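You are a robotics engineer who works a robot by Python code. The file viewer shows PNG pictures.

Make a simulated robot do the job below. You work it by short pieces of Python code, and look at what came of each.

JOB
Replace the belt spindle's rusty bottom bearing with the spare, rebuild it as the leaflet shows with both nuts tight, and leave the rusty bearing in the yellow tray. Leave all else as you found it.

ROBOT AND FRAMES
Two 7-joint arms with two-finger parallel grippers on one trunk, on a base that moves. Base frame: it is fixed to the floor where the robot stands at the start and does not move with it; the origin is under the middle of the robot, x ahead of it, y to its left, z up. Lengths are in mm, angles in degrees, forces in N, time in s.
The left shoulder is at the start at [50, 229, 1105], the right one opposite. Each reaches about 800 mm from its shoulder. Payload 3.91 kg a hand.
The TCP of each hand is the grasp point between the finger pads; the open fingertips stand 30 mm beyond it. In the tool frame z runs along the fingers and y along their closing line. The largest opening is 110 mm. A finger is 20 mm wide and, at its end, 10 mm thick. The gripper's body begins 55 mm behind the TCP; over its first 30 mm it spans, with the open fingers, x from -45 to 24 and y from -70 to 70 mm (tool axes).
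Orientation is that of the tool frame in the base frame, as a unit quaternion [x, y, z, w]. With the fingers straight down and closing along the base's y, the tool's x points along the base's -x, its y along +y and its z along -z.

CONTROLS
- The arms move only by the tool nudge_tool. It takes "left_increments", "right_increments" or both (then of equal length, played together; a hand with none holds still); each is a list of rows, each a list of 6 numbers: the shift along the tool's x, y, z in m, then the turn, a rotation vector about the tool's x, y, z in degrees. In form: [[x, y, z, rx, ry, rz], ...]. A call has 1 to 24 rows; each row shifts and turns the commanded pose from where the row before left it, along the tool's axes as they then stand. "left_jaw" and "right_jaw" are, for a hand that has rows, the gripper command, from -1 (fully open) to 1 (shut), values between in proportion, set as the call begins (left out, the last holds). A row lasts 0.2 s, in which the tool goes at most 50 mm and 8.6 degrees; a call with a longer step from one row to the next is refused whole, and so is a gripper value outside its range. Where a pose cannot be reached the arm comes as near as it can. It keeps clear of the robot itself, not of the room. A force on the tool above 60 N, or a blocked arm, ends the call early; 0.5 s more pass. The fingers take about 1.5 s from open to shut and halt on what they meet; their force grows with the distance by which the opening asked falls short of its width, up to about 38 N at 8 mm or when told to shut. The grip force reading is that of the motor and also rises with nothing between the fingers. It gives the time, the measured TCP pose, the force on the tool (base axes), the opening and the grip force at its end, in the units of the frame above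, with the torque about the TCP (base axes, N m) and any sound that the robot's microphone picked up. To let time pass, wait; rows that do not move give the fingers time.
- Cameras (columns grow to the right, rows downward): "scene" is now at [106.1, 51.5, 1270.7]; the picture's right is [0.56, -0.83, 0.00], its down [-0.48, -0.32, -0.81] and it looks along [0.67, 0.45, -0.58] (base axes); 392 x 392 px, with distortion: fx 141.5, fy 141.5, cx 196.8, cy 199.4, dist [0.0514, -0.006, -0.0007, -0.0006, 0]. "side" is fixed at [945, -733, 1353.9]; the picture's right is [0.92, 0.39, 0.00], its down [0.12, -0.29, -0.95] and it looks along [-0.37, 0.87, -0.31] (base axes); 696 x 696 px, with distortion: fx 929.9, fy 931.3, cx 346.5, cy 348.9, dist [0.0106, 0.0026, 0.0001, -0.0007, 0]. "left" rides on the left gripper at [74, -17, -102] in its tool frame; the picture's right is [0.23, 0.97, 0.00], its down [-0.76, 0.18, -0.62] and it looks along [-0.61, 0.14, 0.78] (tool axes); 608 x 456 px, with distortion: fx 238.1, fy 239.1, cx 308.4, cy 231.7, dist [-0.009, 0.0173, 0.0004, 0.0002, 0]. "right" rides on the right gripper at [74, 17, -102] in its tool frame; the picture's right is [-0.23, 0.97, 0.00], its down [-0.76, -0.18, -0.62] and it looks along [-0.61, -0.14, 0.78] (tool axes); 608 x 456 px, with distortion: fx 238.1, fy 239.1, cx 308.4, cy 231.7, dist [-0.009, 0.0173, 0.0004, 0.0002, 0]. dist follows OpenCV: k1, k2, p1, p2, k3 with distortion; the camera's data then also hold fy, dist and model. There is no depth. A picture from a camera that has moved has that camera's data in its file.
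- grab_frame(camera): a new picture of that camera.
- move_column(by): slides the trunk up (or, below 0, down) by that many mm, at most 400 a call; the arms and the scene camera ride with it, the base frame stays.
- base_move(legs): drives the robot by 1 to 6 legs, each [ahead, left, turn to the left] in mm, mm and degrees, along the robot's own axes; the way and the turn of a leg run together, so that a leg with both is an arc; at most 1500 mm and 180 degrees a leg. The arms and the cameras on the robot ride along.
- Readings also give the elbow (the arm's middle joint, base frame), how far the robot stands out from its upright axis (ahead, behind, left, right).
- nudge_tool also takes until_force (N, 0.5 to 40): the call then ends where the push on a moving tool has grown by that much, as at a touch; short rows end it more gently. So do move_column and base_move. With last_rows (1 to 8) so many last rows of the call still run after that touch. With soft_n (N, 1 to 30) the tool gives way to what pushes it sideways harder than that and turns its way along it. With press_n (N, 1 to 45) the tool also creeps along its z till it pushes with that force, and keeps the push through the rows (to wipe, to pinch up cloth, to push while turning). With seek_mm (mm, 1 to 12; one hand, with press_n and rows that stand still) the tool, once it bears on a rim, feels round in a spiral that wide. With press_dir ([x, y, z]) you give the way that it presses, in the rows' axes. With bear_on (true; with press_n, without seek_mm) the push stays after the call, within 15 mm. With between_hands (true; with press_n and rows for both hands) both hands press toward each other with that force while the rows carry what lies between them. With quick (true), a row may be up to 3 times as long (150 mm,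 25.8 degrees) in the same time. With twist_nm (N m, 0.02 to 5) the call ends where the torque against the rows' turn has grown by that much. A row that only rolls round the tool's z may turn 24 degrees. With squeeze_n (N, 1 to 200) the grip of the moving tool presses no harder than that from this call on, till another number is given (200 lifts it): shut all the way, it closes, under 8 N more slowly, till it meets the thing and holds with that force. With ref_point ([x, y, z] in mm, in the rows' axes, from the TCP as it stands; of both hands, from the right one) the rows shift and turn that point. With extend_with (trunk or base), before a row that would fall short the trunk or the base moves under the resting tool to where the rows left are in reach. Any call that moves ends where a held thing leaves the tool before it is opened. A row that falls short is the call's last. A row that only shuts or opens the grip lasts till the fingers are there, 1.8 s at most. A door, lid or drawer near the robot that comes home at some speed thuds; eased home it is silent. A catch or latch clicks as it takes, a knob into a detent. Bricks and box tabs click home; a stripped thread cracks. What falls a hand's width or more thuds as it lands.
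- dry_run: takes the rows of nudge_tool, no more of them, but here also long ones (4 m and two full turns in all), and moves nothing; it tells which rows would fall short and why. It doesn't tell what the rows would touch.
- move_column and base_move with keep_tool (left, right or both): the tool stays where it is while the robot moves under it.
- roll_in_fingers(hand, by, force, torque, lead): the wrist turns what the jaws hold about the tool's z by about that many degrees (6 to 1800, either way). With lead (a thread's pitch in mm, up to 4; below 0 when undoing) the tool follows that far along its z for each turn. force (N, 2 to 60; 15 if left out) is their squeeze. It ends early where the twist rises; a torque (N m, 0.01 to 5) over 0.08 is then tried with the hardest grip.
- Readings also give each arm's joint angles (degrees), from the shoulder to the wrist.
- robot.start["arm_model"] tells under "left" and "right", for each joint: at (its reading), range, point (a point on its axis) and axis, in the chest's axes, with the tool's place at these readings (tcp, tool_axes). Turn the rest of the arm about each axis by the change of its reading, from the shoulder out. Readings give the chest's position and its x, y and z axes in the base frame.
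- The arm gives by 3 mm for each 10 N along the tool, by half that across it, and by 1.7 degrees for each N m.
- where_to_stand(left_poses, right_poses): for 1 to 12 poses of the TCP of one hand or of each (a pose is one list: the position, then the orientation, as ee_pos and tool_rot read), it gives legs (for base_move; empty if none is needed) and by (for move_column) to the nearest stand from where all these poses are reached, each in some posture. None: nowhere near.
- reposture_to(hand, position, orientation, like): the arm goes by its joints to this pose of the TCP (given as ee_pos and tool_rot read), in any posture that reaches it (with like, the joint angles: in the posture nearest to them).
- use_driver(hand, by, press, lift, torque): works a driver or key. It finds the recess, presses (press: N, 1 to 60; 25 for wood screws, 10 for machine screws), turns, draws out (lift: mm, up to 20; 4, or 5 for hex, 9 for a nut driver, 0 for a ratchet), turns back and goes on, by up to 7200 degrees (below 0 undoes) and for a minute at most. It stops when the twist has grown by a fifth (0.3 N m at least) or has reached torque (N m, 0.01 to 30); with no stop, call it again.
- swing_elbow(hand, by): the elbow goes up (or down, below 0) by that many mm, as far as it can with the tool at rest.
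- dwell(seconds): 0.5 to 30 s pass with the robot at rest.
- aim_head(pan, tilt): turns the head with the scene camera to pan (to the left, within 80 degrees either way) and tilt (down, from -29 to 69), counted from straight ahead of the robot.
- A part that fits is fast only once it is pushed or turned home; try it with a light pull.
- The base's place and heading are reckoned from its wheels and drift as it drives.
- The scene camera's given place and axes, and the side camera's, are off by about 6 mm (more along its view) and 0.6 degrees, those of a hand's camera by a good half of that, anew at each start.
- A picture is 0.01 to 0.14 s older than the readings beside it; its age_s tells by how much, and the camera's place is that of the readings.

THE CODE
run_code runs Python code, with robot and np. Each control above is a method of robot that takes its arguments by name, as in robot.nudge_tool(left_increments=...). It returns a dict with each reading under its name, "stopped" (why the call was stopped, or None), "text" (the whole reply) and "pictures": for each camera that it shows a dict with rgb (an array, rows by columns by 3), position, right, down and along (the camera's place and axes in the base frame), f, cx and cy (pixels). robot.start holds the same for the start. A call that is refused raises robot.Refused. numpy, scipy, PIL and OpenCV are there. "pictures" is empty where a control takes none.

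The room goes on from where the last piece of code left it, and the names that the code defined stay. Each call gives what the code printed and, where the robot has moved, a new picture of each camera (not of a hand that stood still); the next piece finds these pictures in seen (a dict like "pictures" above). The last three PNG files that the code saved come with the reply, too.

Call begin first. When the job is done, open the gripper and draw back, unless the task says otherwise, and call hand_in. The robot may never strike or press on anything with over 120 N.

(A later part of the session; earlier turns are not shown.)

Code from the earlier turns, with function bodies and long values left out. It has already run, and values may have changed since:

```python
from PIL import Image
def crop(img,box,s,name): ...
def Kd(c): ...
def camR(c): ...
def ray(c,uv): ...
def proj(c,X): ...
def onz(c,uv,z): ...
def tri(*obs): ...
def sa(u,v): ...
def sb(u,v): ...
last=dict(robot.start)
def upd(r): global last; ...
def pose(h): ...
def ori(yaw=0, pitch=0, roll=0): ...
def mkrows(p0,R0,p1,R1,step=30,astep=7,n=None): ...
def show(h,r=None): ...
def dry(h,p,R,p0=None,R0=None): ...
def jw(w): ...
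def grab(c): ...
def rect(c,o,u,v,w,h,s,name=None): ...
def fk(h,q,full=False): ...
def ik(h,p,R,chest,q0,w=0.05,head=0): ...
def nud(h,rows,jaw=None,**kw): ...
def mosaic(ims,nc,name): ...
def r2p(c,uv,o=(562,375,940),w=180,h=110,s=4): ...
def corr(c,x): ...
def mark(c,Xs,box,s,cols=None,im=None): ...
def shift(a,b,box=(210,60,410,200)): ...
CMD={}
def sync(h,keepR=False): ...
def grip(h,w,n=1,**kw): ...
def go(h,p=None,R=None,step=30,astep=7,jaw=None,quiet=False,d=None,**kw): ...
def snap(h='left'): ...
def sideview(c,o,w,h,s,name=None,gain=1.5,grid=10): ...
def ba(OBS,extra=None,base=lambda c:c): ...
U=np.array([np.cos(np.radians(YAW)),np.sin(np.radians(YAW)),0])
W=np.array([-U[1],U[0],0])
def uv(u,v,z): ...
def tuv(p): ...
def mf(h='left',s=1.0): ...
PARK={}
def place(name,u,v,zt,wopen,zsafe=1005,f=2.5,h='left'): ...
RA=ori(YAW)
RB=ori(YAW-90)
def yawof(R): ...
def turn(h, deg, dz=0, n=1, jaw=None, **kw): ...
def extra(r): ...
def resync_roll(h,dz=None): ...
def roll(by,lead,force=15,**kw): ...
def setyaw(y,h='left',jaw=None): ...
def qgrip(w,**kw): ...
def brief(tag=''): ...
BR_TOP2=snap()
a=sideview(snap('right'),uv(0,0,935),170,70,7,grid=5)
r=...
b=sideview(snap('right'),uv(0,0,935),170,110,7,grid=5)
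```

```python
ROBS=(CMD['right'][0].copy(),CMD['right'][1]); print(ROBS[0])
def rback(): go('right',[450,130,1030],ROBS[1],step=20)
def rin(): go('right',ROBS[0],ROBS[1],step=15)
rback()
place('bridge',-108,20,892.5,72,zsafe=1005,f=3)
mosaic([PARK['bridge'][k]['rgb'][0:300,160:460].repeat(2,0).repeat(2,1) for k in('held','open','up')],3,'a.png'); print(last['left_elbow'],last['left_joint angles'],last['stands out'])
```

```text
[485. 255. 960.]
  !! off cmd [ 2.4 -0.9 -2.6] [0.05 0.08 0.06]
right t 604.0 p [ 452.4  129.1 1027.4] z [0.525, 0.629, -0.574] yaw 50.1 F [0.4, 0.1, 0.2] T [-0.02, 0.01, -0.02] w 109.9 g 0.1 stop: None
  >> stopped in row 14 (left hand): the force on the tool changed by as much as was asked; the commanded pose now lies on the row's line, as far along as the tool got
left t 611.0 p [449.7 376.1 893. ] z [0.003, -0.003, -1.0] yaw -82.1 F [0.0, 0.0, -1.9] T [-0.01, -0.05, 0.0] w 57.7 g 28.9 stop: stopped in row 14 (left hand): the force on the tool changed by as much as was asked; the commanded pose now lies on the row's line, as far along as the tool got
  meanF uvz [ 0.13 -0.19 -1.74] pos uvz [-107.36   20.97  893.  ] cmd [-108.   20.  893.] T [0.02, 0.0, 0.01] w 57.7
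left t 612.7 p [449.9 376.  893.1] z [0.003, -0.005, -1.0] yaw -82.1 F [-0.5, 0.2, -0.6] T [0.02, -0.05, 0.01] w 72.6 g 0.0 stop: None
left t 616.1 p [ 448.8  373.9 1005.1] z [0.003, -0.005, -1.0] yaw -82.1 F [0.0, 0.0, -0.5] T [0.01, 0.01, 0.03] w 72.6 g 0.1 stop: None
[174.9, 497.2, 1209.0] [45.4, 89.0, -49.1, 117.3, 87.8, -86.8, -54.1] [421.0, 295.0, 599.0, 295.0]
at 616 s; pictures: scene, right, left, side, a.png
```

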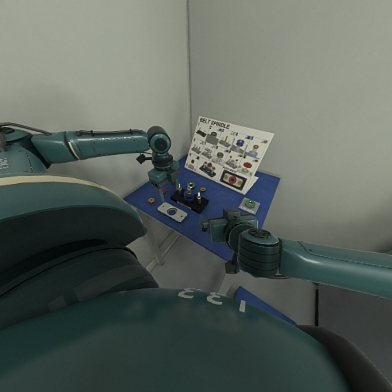

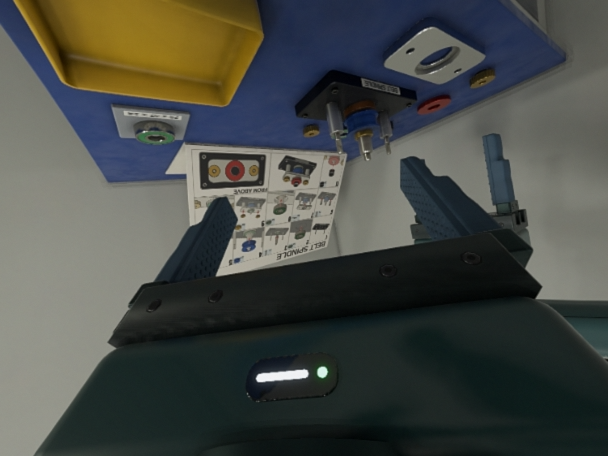

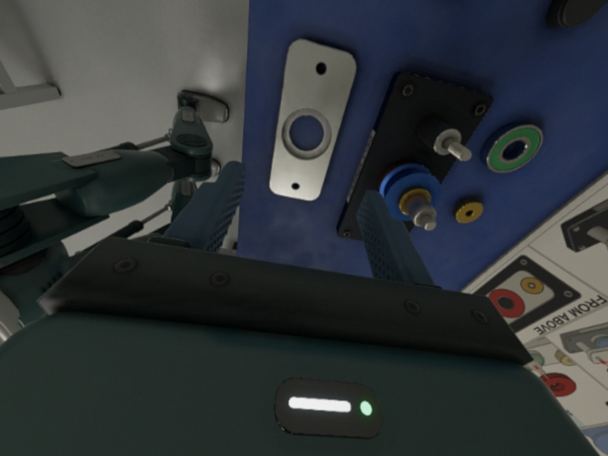

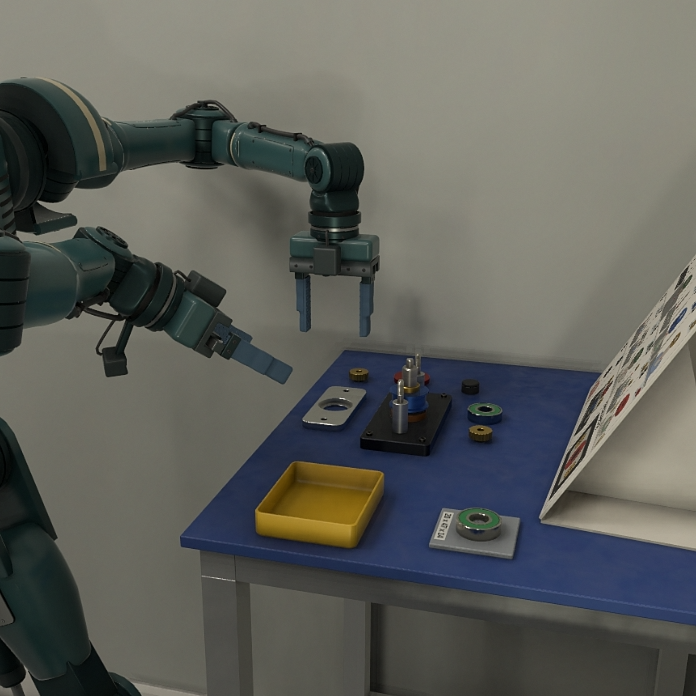

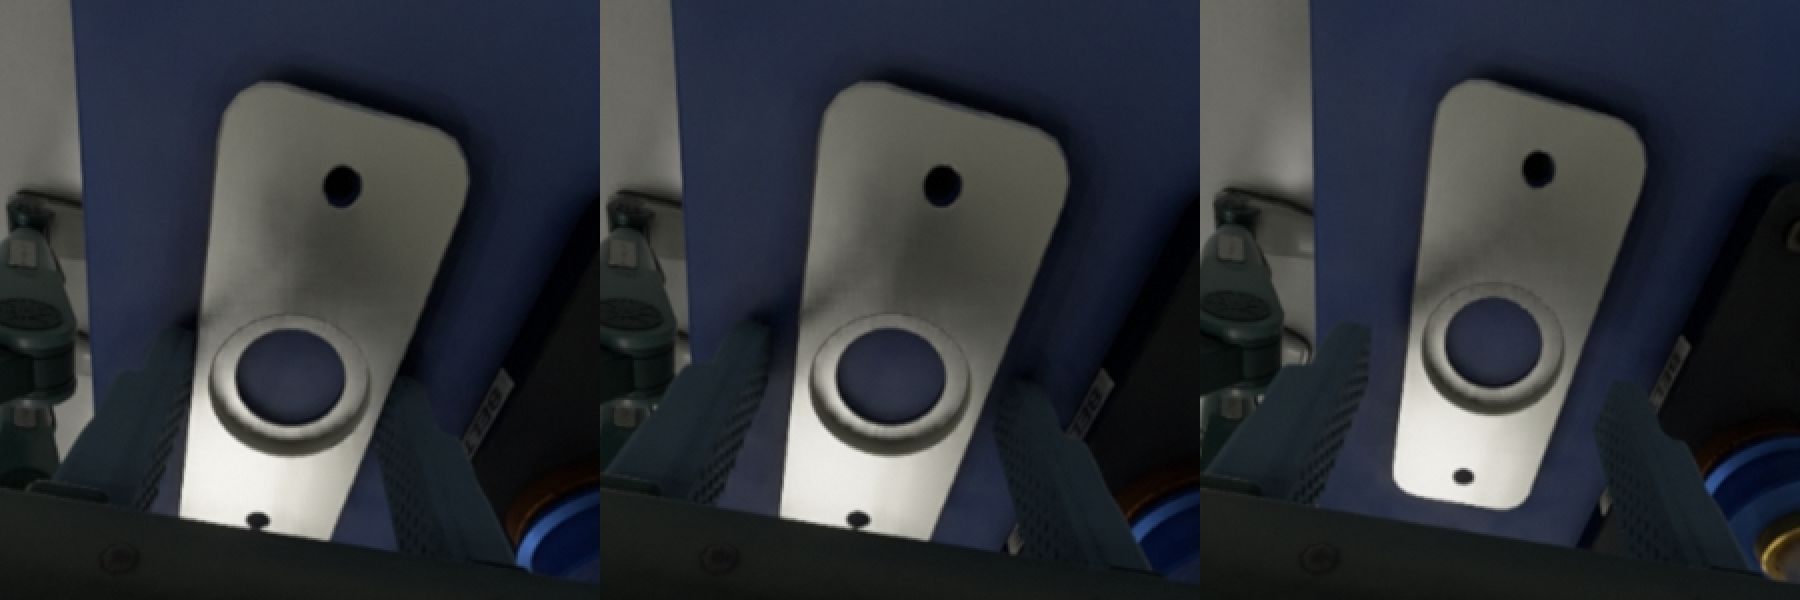

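```python
go('left',uv(0.3,-0.2,1005),RB,jaw=jw(34)); SH_TOP=snap()
rin()
go('left',uv(0.3,-0.2,975),step=10)
go('left',uv(0.3,-0.2,953),step=2,until_force=4); mf(s=.5)
SHr_before=snap('right')
grip('left',None,squeeze_n=35); mf(); SH0=snap(); SH0r=snap('right')
a=sideview(SH0r,uv(0,0,915),130,100,6,grid=5)
r=go('left',d=[0,0,8],step=0.7,until_force=9); mf()
b=sideview(snap('right'),uv(0,0,915),130,100,6,grid=5); mosaic([a,b],2,'a.png')
```

```text
left t 617.6 p [ 559.7  368.5 1007.6] z [-0.001, -0.007, -1.0] yaw -82.3 F [-0.5, -0.2, -0.5] T [-0.06, 0.0, 0.02] w 33.8 g 0.0 stop: None
  !! off cmd [ 1.3 -1.9 -3.2] [0.05 0.08 0.06]
right t 620.5 p [486.3 253.1 956.8] z [0.525, 0.629, -0.574] yaw 50.1 F [-0.6, 0.3, -0.1] T [0.02, -0.01, 0.01] w 109.9 g 0.0 stop: None
left t 621.5 p [559.4 370.2 974.2] z [0.002, -0.007, -1.0] yaw -82.3 F [-0.3, 0.0, -0.7] T [0.02, -0.01, -0.01] w 33.8 g 0.0 stop: None
left t 624.2 p [559.9 369.5 953.4] z [0.002, -0.007, -1.0] yaw -82.3 F [-0.3, -0.2, -1.3] T [0.0, 0.0, 0.02] w 33.8 g 0.0 stop: None
  meanF uvz [ 0.51 -0.12  0.2 ] pos uvz [  0.75  -0.4  953.4 ] cmd [  0.3  -0.2 953. ] T [0.03, -0.03, 0.01] w 33.8
left t 625.9 p [559.9 369.3 953.4] z [0.002, -0.007, -1.0] yaw -82.3 F [0.0, 0.2, 0.0] T [0.02, 0.01, -0.02] w 18.4 g 37.7 stop: None
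  meanF uvz [-0.52  0.2   0.18] pos uvz [  0.75  -0.4  953.4 ] cmd [  0.3  -0.2 953. ] T [-0.02, -0.04, -0.01] w 18.4
left t 630.5 p [559.7 369.8 961.7] z [-0.001, -0.007, -1.0] yaw -82.3 F [-0.6, 0.8, -2.8] T [0.03, 0.05, -0.01] w 18.4 g 37.9 stop: None
  meanF uvz [-0.35  0.13 -2.81] pos uvz [  0.59  -0.08 961.5 ] cmd [  0.3  -0.2 961. ] T [0.02, 0.01, -0.01] w 18.4
at 632 s; pictures: scene, right, left, side, a.png
```

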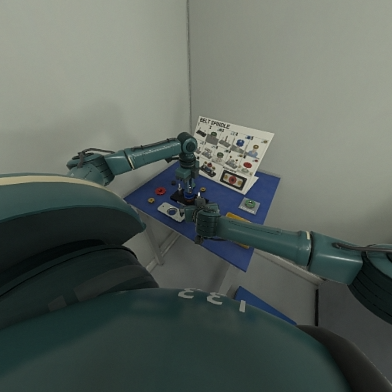

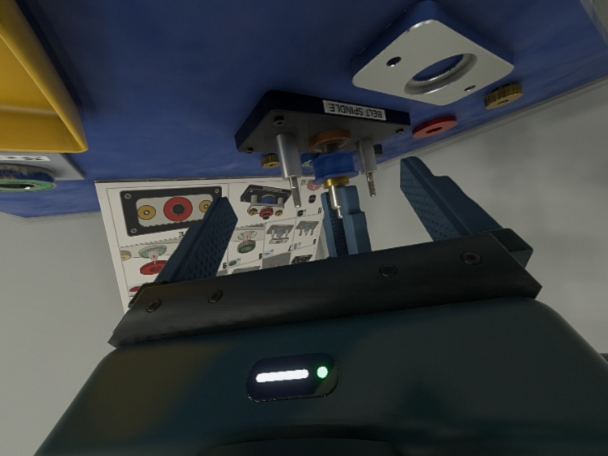

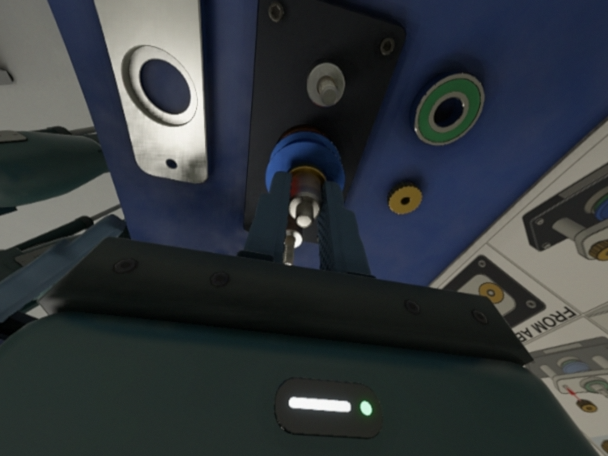

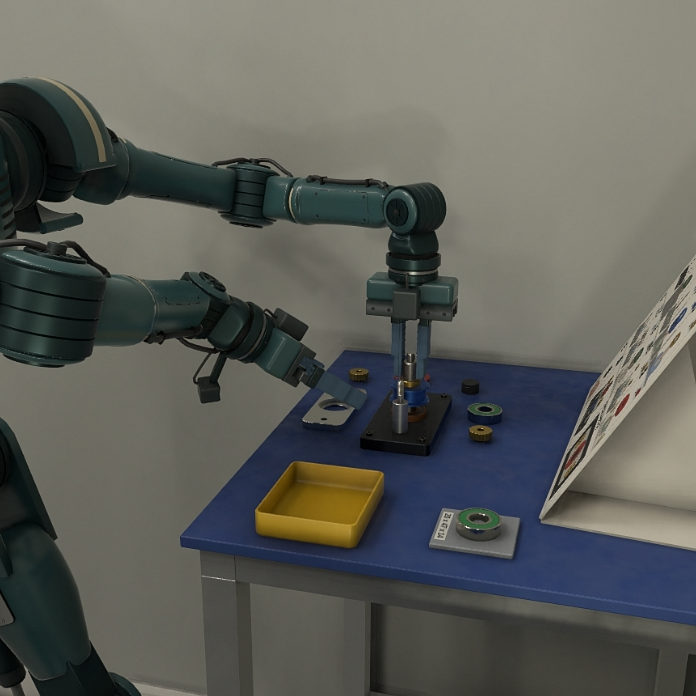

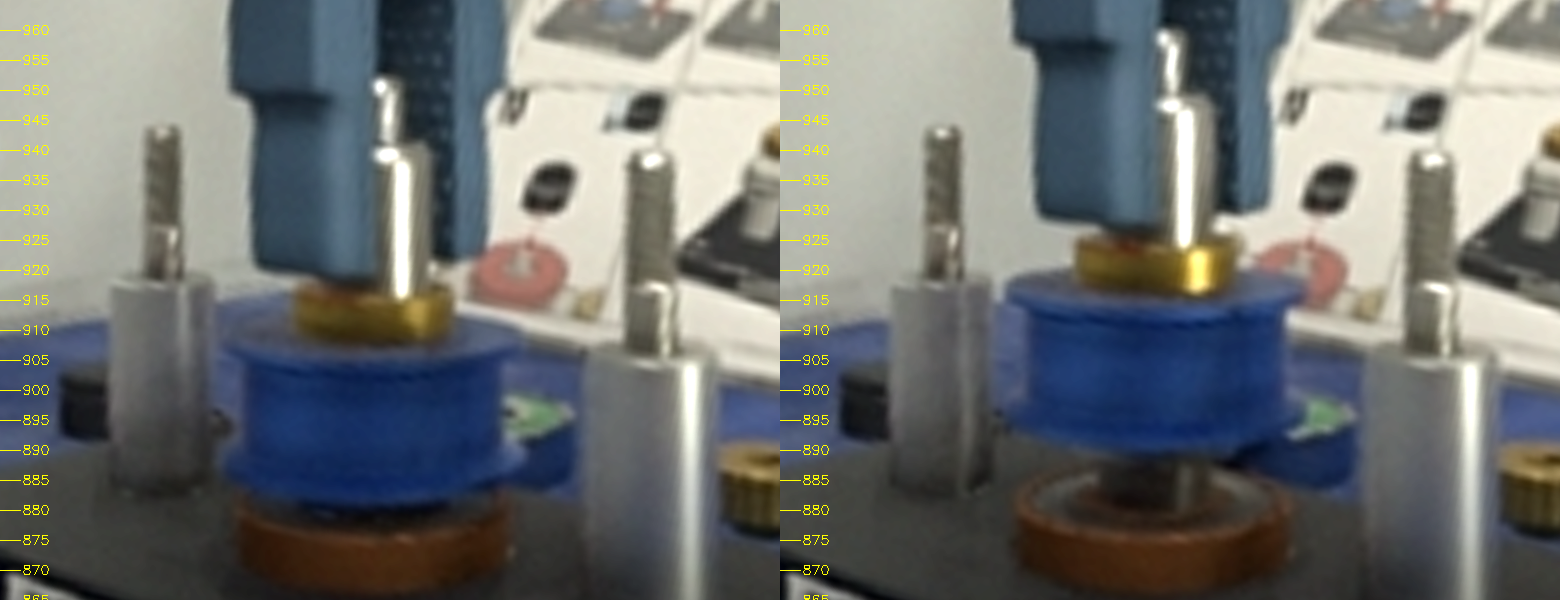

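```python
r=go('left',d=[0,0,14],step=1,until_force=6); mf(s=.5); SH1=snap(); SH1r=snap('right')
a=sideview(SH1r,uv(0,0,915),130,100,6,grid=5)
r=go('left',uv(0.3,-0.2,1040),step=6); mf(s=.5); SH2=snap(); SH2r=snap('right')
b=sideview(SH2r,uv(0,0,975),130,100,6,grid=5); mosaic([a,b],2,'a.png')
```

```text
left t 635.3 p [560.7 369.6 974.3] z [0.002, -0.007, -1.0] yaw -82.3 F [-0.1, 0.4, -1.9] T [-0.03, 0.03, -0.01] w 18.4 g 38.0 stop: None
  meanF uvz [ 0.09 -0.18 -2.91] pos uvz [  1.57  -0.31 974.3 ] cmd [  0.3  -0.2 975. ] T [-0.01, 0.05, 0.0] w 18.4
left t 639.6 p [ 559.9  370.  1040.3] z [0.002, -0.007, -1.0] yaw -82.3 F [0.2, 0.1, -2.6] T [0.01, -0.01, -0.01] w 18.4 g 38.0 stop: None
  meanF uvz [-0.25 -0.09 -2.72] pos uvz [   0.75    0.3  1040.1 ] cmd [   0.3   -0.2 1040. ] T [0.0, 0.01, 0.0] w 18.4
at 641 s; pictures: scene, left, side, a.png
```

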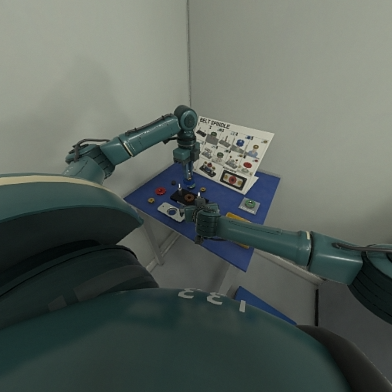

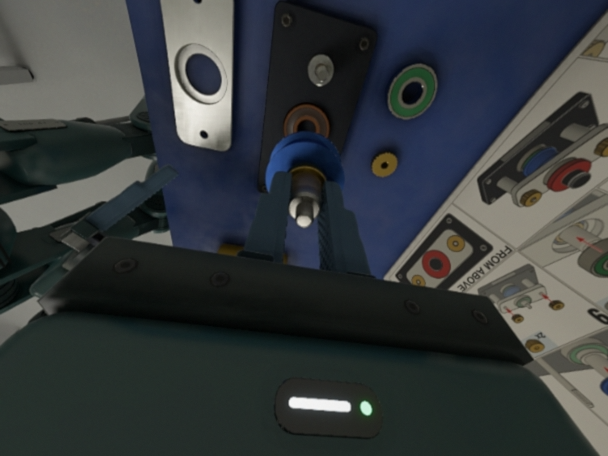

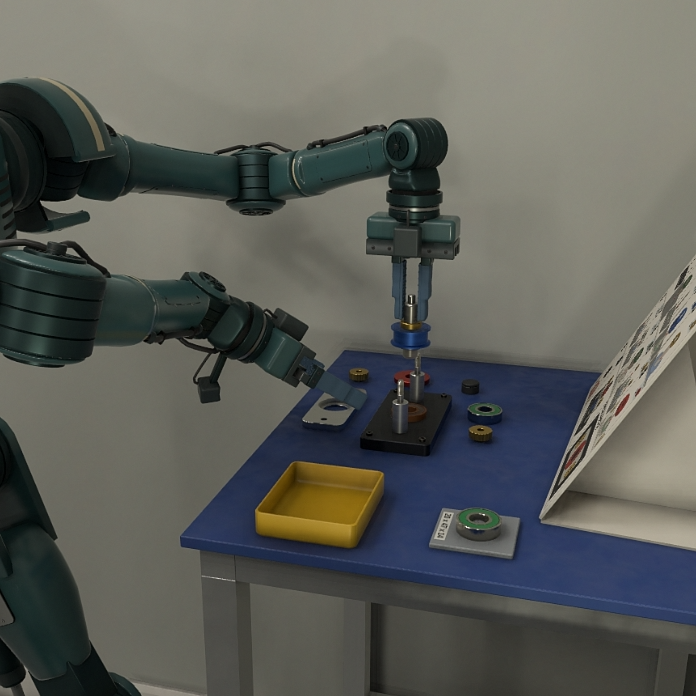

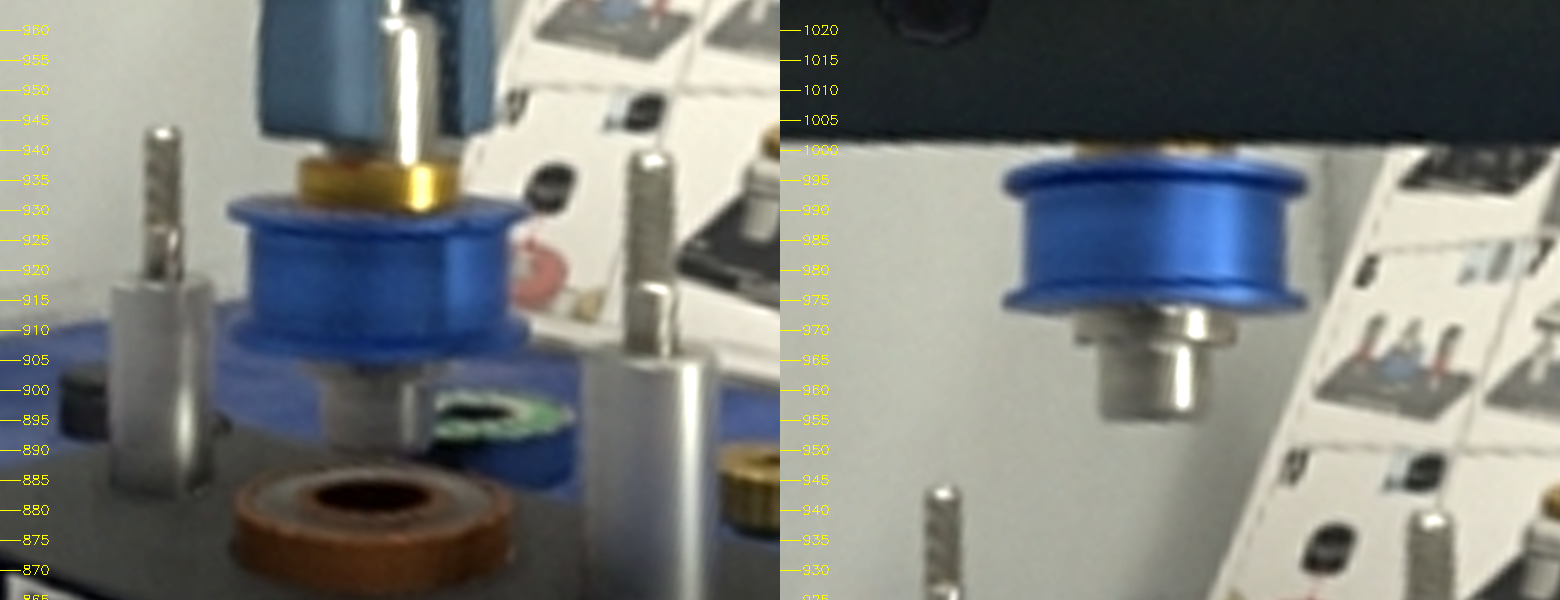

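```python
rback()
go('left',uv(95,-100,1040),step=15)
go('left',uv(95,-100,951),step=12)
r=go('left',uv(95,-100,938),step=0.6,until_force=3); mf(s=.5)
if r['stopped']:
    PARK['shaft']=dict(cmd=CMD['left'],meas=pose('left'),held=snap())
    grip('left',25,2); upd(robot.dwell(seconds=3)); PARK['shaft']['open']=snap(); mf()
    mosaic([PARK['shaft'][k]['rgb'][100:280,200:420].repeat(3,0).repeat(3,1) for k in('held','open')],2,'a.png')
```

```text
right t 643.2 p [ 451.9  129.9 1029.2] z [0.525, 0.629, -0.574] yaw 50.1 F [-0.2, -0.7, 0.2] T [-0.01, 0.02, -0.03] w 109.9 g 0.0 stop: None
left t 645.7 p [ 666.5  283.5 1039.7] z [0.002, -0.007, -1.0] yaw -82.3 F [-1.0, -0.2, -2.9] T [0.02, -0.03, 0.04] w 18.4 g 37.2 stop: None
left t 647.8 p [667.7 284.3 950.7] z [0.002, -0.007, -1.0] yaw -82.3 F [0.2, 0.2, -3.2] T [-0.01, 0.0, -0.02] w 18.4 g 38.4 stop: None
  >> stopped in row 20 (left hand): the force on the tool changed by as much as was asked; the commanded pose now lies on the row's line, as far along as the tool got
left t 652.4 p [668.5 283.  942.6] z [-0.001, -0.007, -1.0] yaw -82.3 F [-0.3, 0.0, -1.8] T [-0.03, 0.01, 0.0] w 18.4 g 38.4 stop: stopped in row 20 (left hand): the force on the tool changed by as much as was asked; the commanded pose now lies on the row's line, as far along as the tool got
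  meanF uvz [-0.45 -0.03 -2.42] pos uvz [  96.81 -100.48  942.6 ] cmd [  95.  -100.   942.6] T [-0.01, 0.01, 0.02] w 18.4
left t 654.3 p [668.7 283.  942.7] z [0.002, -0.007, -1.0] yaw -82.3 F [-0.4, 0.0, 0.0] T [0.03, 0.03, -0.02] w 25.6 g 0.0 stop: None
  meanF uvz [ 0.15 -0.19 -0.09] pos uvz [  96.91 -100.49  942.6 ] cmd [  95.  -100.   942.6] T [0.01, -0.01, -0.01] w 25.6
at 659 s; pictures: scene, right, left, side, a.png
```

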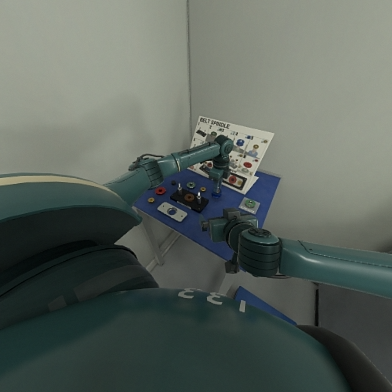

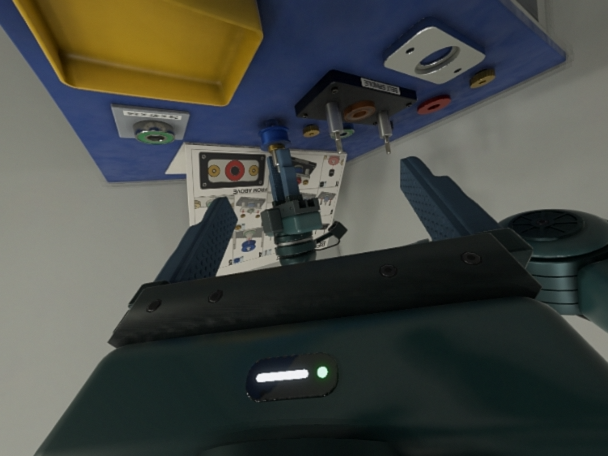

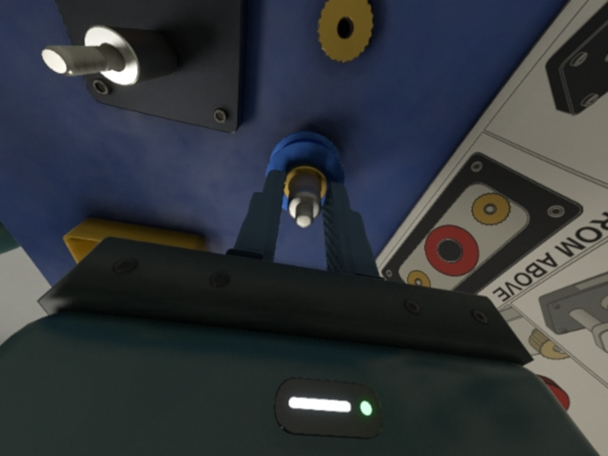

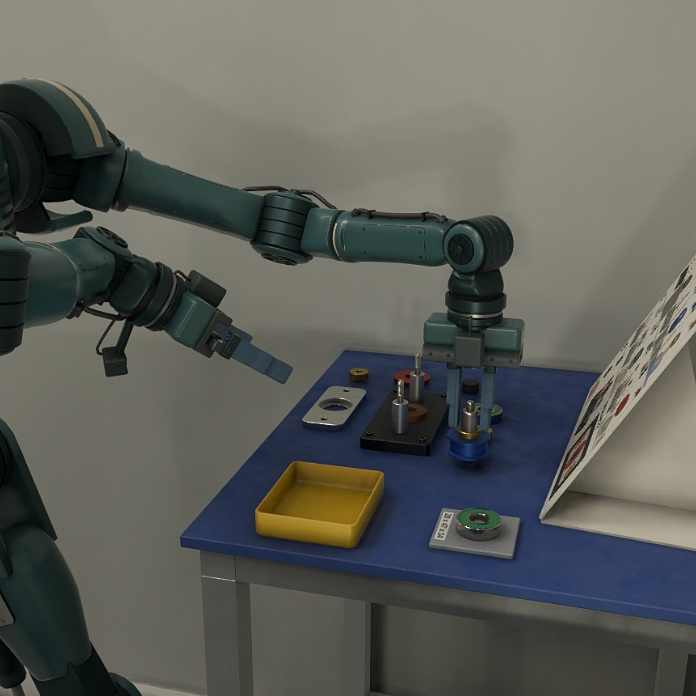

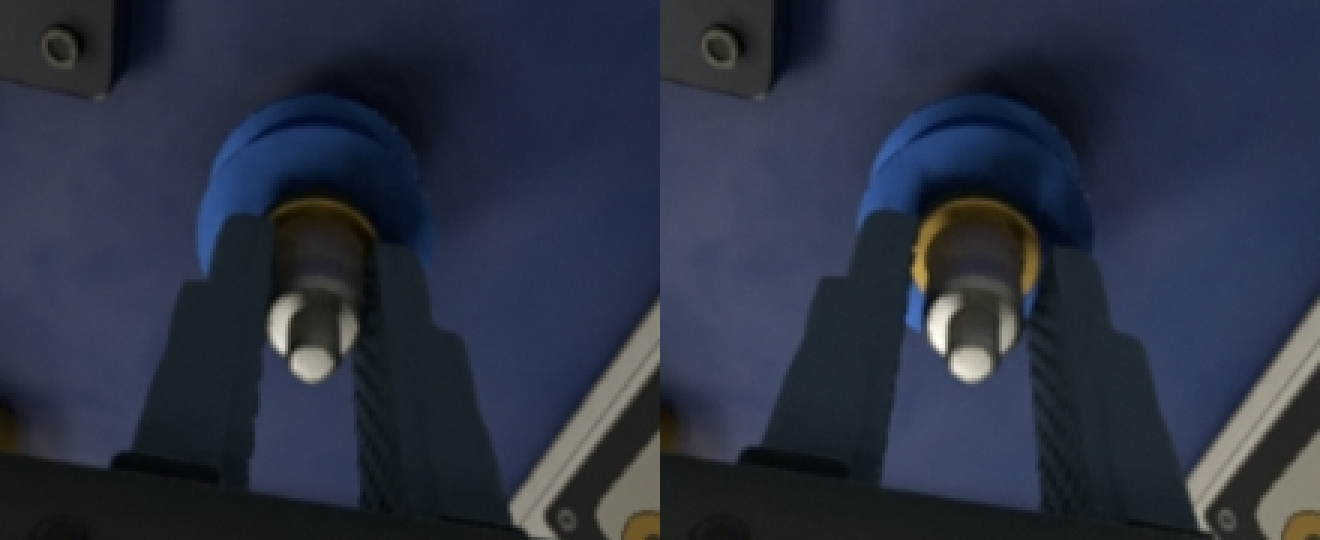

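```python
grip('left',40,1); PARK['shaft']['open2']=snap()
go('left',d=[0,0,50],step=8); PARK['shaft']['up']=snap()
go('left',uv(95,-100,1010),quiet=True)
go('left',uv(0.3,-0.2,1010),jaw=jw(58)); 
go('left',uv(0.3,-0.2,960),step=12); RB_TOP=snap(); rin()
go('left',uv(0.3,-0.2,916),step=8,until_force=5)
r=go('left',uv(0.3,-0.2,900),step=0.7,until_force=2.5); mf(s=.5)
go('left',d=[0,0,1.5]); mf(s=.5); RUST_open=snap()
grip('left',None,squeeze_n=25); mf(); RUST0=snap(); RUST0r=snap('right'); ZRUST=CMD['left'][0][2]
sideview(RUST0r,uv(0,0,895),130,70,7,'a.png',grid=5); rect(RB_TOP,uv(0,0,884),-W,U,180,90,7,'b.png');
```

```text
left t 659.3 p [668.6 283.1 942.6] z [0.002, -0.007, -1.0] yaw -82.3 F [0.0, 0.1, 0.1] T [0.02, -0.03, 0.01] w 40.5 g 0.0 stop: None
left t 661.6 p [666.5 281.5 992.6] z [0.002, -0.007, -1.0] yaw -82.3 F [0.0, 0.1, 0.7] T [0.02, 0.02, 0.04] w 40.5 g 0.0 stop: None
left t 664.2 p [ 561.6  368.3 1009. ] z [0.001, -0.008, -1.0] yaw -82.3 F [0.8, -0.3, -0.8] T [-0.03, 0.03, 0.01] w 58.5 g 0.0 stop: None
left t 665.7 p [560.7 370.5 958.3] z [0.002, -0.007, -1.0] yaw -82.3 F [0.5, -0.9, 0.4] T [-0.02, -0.01, -0.03] w 58.5 g 0.0 stop: None
right t 668.7 p [485.4 254.9 959.6] z [0.525, 0.629, -0.574] yaw 50.1 F [-0.2, -0.3, -0.5] T [-0.04, 0.0, -0.07] w 109.9 g 0.1 stop: None
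left t 670.8 p [559.9 369.7 914.5] z [-0.001, -0.007, -1.0] yaw -82.3 F [0.0, 0.5, 0.0] T [-0.06, -0.05, 0.02] w 58.5 g 0.1 stop: None
  >> stopped in row 17 (left hand): the force on the tool changed by as much as was asked; the commanded pose now lies on the row's line, as far along as the tool got
left t 674.6 p [561.3 368.3 906.9] z [0.002, -0.007, -1.0] yaw -82.3 F [0.9, 1.2, 0.8] T [0.02, -0.01, 0.02] w 58.5 g 0.1 stop: stopped in row 17 (left hand): the force on the tool changed by as much as was asked; the commanded pose now lies on the row's line, as far along as the tool got
  meanF uvz [-0.31 -0.41  0.36] pos uvz [  1.99  -1.68 906.9 ] cmd [  0.3  -0.2 906.9] T [0.02, -0.01, -0.02] w 58.5
left t 675.6 p [559.2 369.6 907.5] z [0.002, -0.007, -1.0] yaw -82.3 F [-0.5, 0.7, -1.0] T [0.0, -0.02, -0.02] w 58.5 g 0.0 stop: None
  meanF uvz [-0.14  0.06 -0.48] pos uvz [  0.1   -0.01 907.7 ] cmd [  0.3  -0.2 908.4] T [-0.01, -0.02, 0.02] w 58.5
left t 677.6 p [559.3 368.2 906.4] z [-0.001, -0.007, -1.0] yaw -82.3 F [-0.6, 0.8, 0.3] T [0.03, 0.03, 0.0] w 46.7 g 21.9 stop: None
  meanF uvz [-0.42  0.25  0.16] pos uvz [ -0.1  -1.5 906.4] cmd [  0.3  -0.2 908.4] T [0.02, 0.0, -0.02] w 46.7
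at 680 s; pictures: scene, right, left, side, a.png, b.png
```

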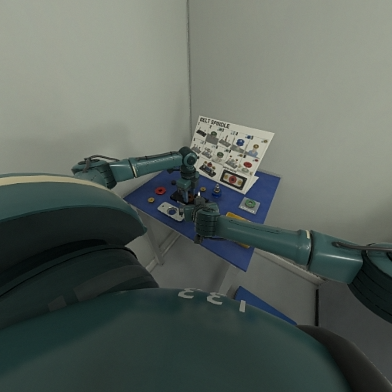

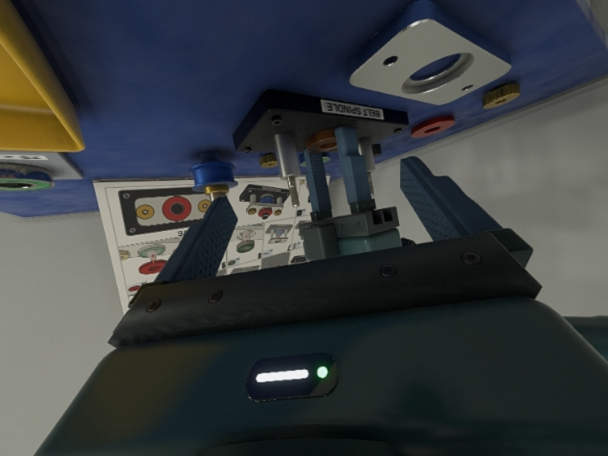

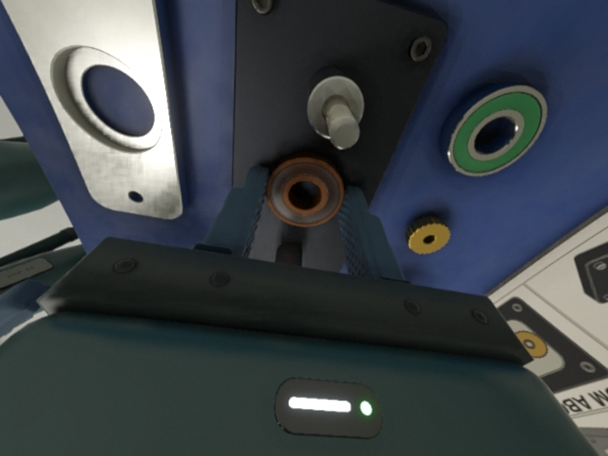

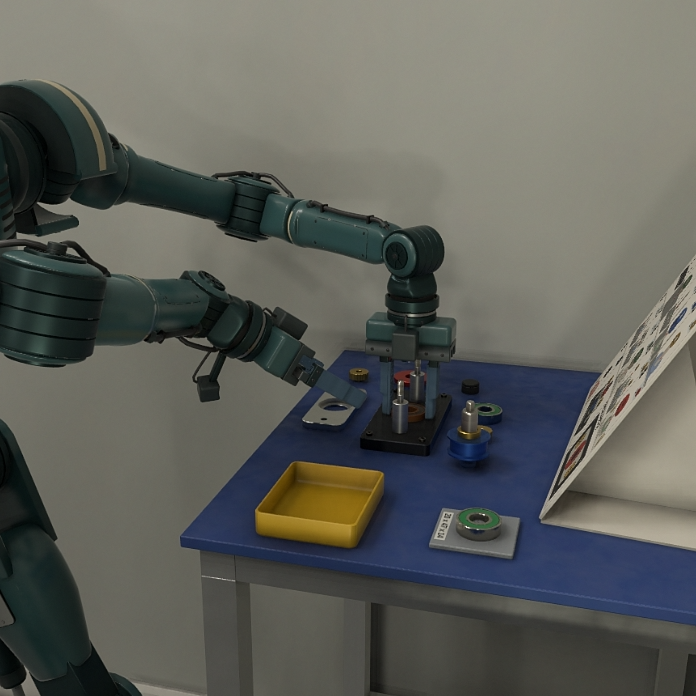

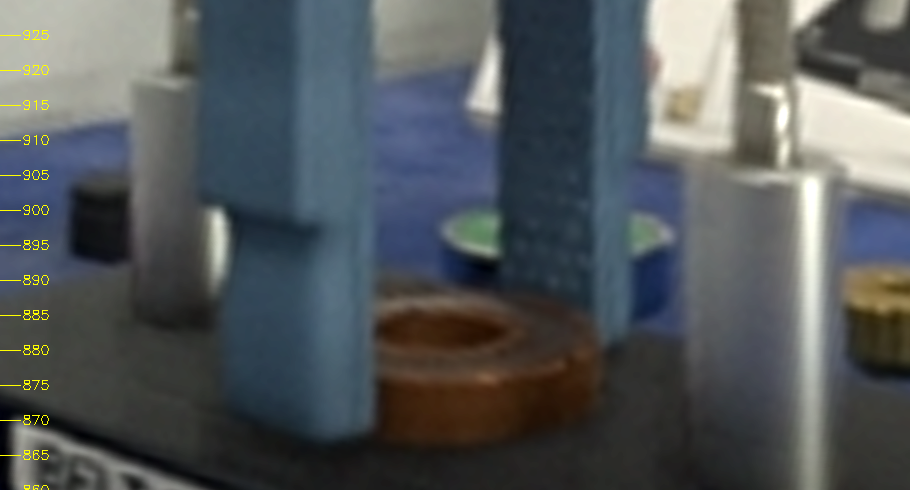

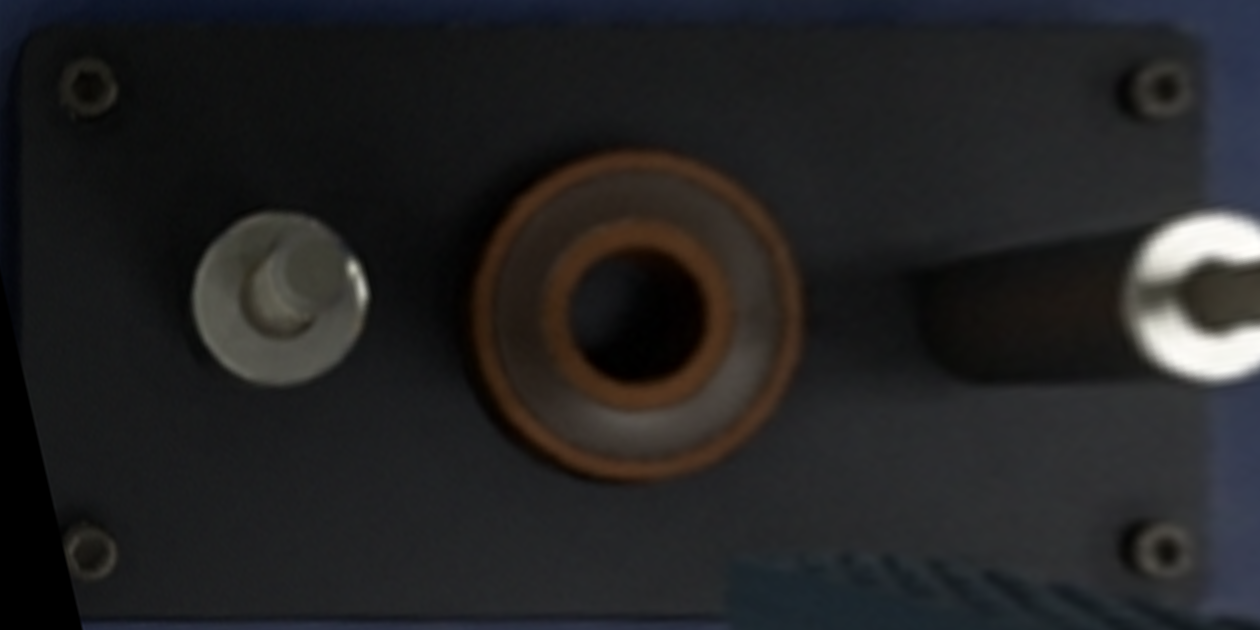

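```python
r=go('left',d=[0,0,10],step=0.7,until_force=10); mf(s=.5); RUST1=snap(); RUST1r=snap('right')
if not r['stopped']:
    go('left',uv(0.3,-0.2,1005),step=10); RUST2=snap(); POCKr=snap('right')
    sideview(POCKr,uv(0,0,890),130,60,7,'a.png',grid=5,gain=2.5)
    rback(); go('right',[430,-50,1130],ori(45,25),step=25); print(last['right_elbow'],last['stands out'])
    go('left',[545,125,1005],RA,step=20); TRAY=snap(); print(last['left_joint angles'])
    rect(TRAY,[545,125,890],[0,-1,0],[1,0,0],260,220,4,'b.png')
```

```text
left t 683.1 p [560.5 369.6 918.3] z [-0.001, -0.007, -1.0] yaw -82.3 F [-0.2, 0.5, -1.0] T [-0.02, -0.03, 0.0] w 46.7 g 21.9 stop: None
  meanF uvz [ 0.03  0.08 -0.82] pos uvz [  1.39  -0.19 918.4 ] cmd [  0.3  -0.2 918.4] T [-0.03, 0.01, 0.03] w 46.7
left t 686.8 p [ 560.8  369.7 1004.1] z [-0.001, -0.007, -1.0] yaw -82.3 F [0.1, 0.8, -1.5] T [0.0, -0.01, -0.03] w 46.7 g 21.9 stop: None
right t 689.9 p [ 451.1  131.2 1029.2] z [0.525, 0.629, -0.574] yaw 50.1 F [0.5, -0.9, -0.1] T [-0.01, -0.01, 0.04] w 109.9 g 0.0 stop: None
right t 692.2 p [ 431.1  -49.5 1129.9] z [0.3, 0.301, -0.905] yaw 45.0 F [-0.4, 0.0, -0.3] T [0.03, 0.0, 0.01] w 109.9 g 0.1 stop: None
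[418.8, -404.3, 1299.3] [519.0, 295.0, 570.0, 422.0]
left t 695.3 p [ 544.5  125.  1005.5] z [0.0, 0.0, -1.0] yaw 7.7 F [-0.2, -0.2, -0.4] T [0.01, 0.02, 0.01] w 46.7 g 21.9 stop: None
[69.7, 39.8, -67.6, 105.8, 77.3, -102.5, 69.0]
at 696 s; pictures: scene, right, left, side, a.png, b.png
```

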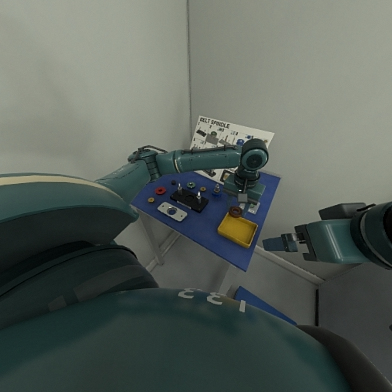

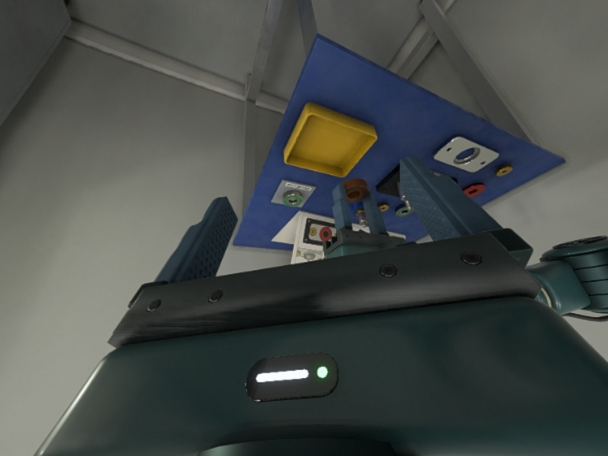

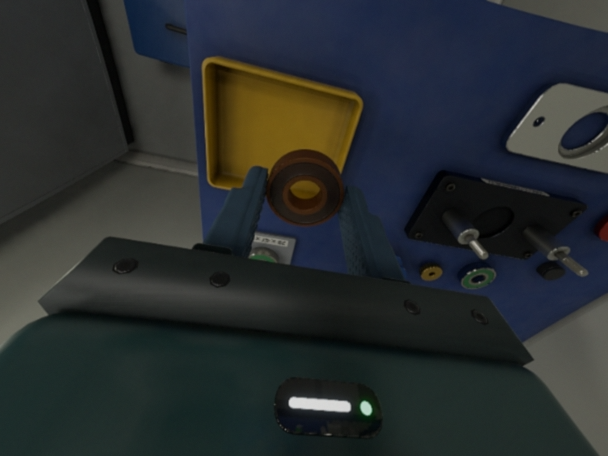

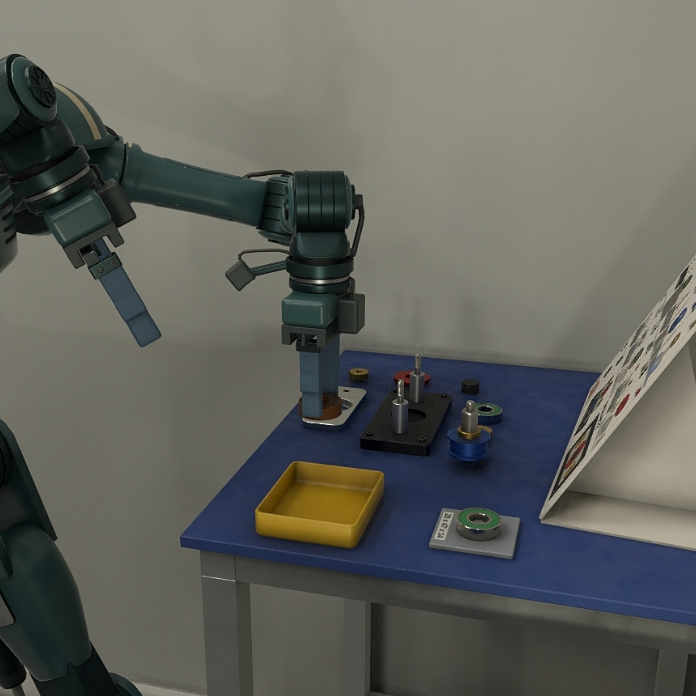

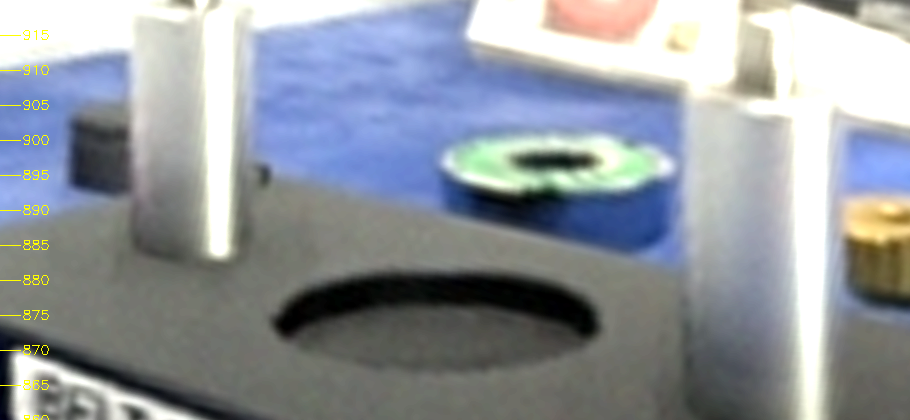

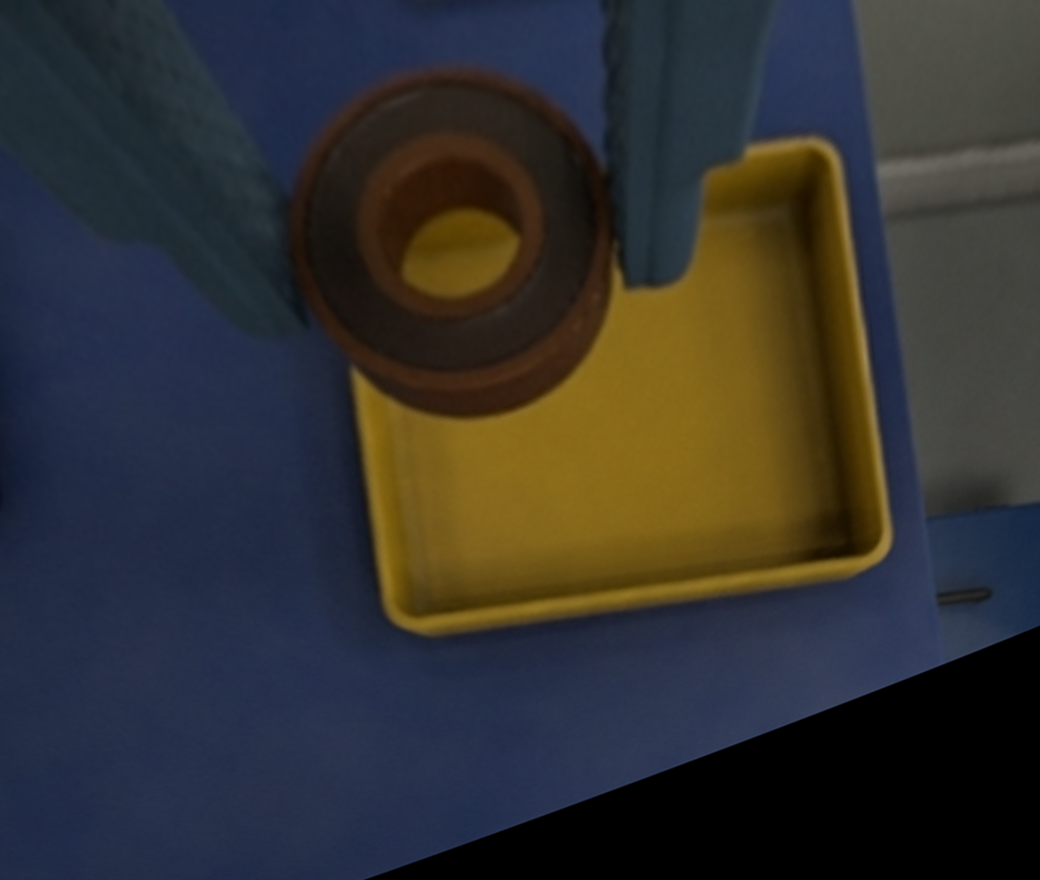

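```python
t=tuv([559,102,0])
go('left',[559,102,960],step=15)
go('left',[559,102,912],step=8,until_force=4)
r=go('left',[559,102,894],step=0.8,until_force=2.5); mf(s=.5)
if r['stopped']:
    grip('left',58,2); go('left',[559,102,985],step=10); TRAY2=snap()
    dry('left',[727,139,900],RA)
    go('left',[670,135,985],step=20); SP1=snap(); print(last['left_joint angles'],last['chest position'])
    rect(SP1,[727,139,878],[0,-1,0],[1,0,0],140,140,6,'b.png')
```

```text
left t 697.0 p [560.3 102.5 960.4] z [0.0, -0.002, -1.0] yaw 7.6 F [0.1, 0.4, -2.0] T [0.01, 0.0, -0.02] w 46.7 g 22.5 stop: None
left t 699.2 p [558.7 102.  913.8] z [0.0, -0.002, -1.0] yaw 7.6 F [-0.2, 0.1, -2.1] T [-0.01, 0.02, 0.01] w 46.7 g 21.6 stop: None
  >> stopped in row 16 (left hand): the force on the tool changed by as much as was asked; the commanded pose now lies on the row's line, as far along as the tool got
left t 703.0 p [560.9 101.7 901.7] z [0.0, -0.002, -1.0] yaw 7.6 F [0.1, 0.0, -0.6] T [-0.02, -0.01, 0.0] w 46.7 g 21.8 stop: stopped in row 16 (left hand): the force on the tool changed by as much as was asked; the commanded pose now lies on the row's line, as far along as the tool got
  meanF uvz [-0.19  0.19  0.19] pos uvz [ -34.03 -265.84  901.7 ] cmd [ -35.97 -265.27  901.7 ] T [-0.02, -0.03, -0.03] w 46.7
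left t 704.3 p [561.  101.8 901.7] z [0.0, -0.002, -1.0] yaw 7.6 F [0.1, -0.8, 0.0] T [0.03, 0.0, -0.01] w 58.5 g 0.1 stop: None
left t 706.6 p [559.6 102.9 983.6] z [0.0, -0.002, -1.0] yaw 7.6 F [-0.2, -0.1, -0.3] T [0.02, -0.01, 0.07] w 58.5 g 0.0 stop: None
every row is in reach
left t 708.7 p [670.  136.3 985.8] z [-0.002, -0.002, -1.0] yaw 7.5 F [-0.4, -0.2, 0.5] T [0.0, 0.03, 0.02] w 58.5 g 0.0 stop: None
[74.6, 26.6, -70.4, 69.6, 72.7, -96.6, 47.1] [101.3, -40.4, 1215.4]
at 709 s; pictures: scene, left, side, b.png
```

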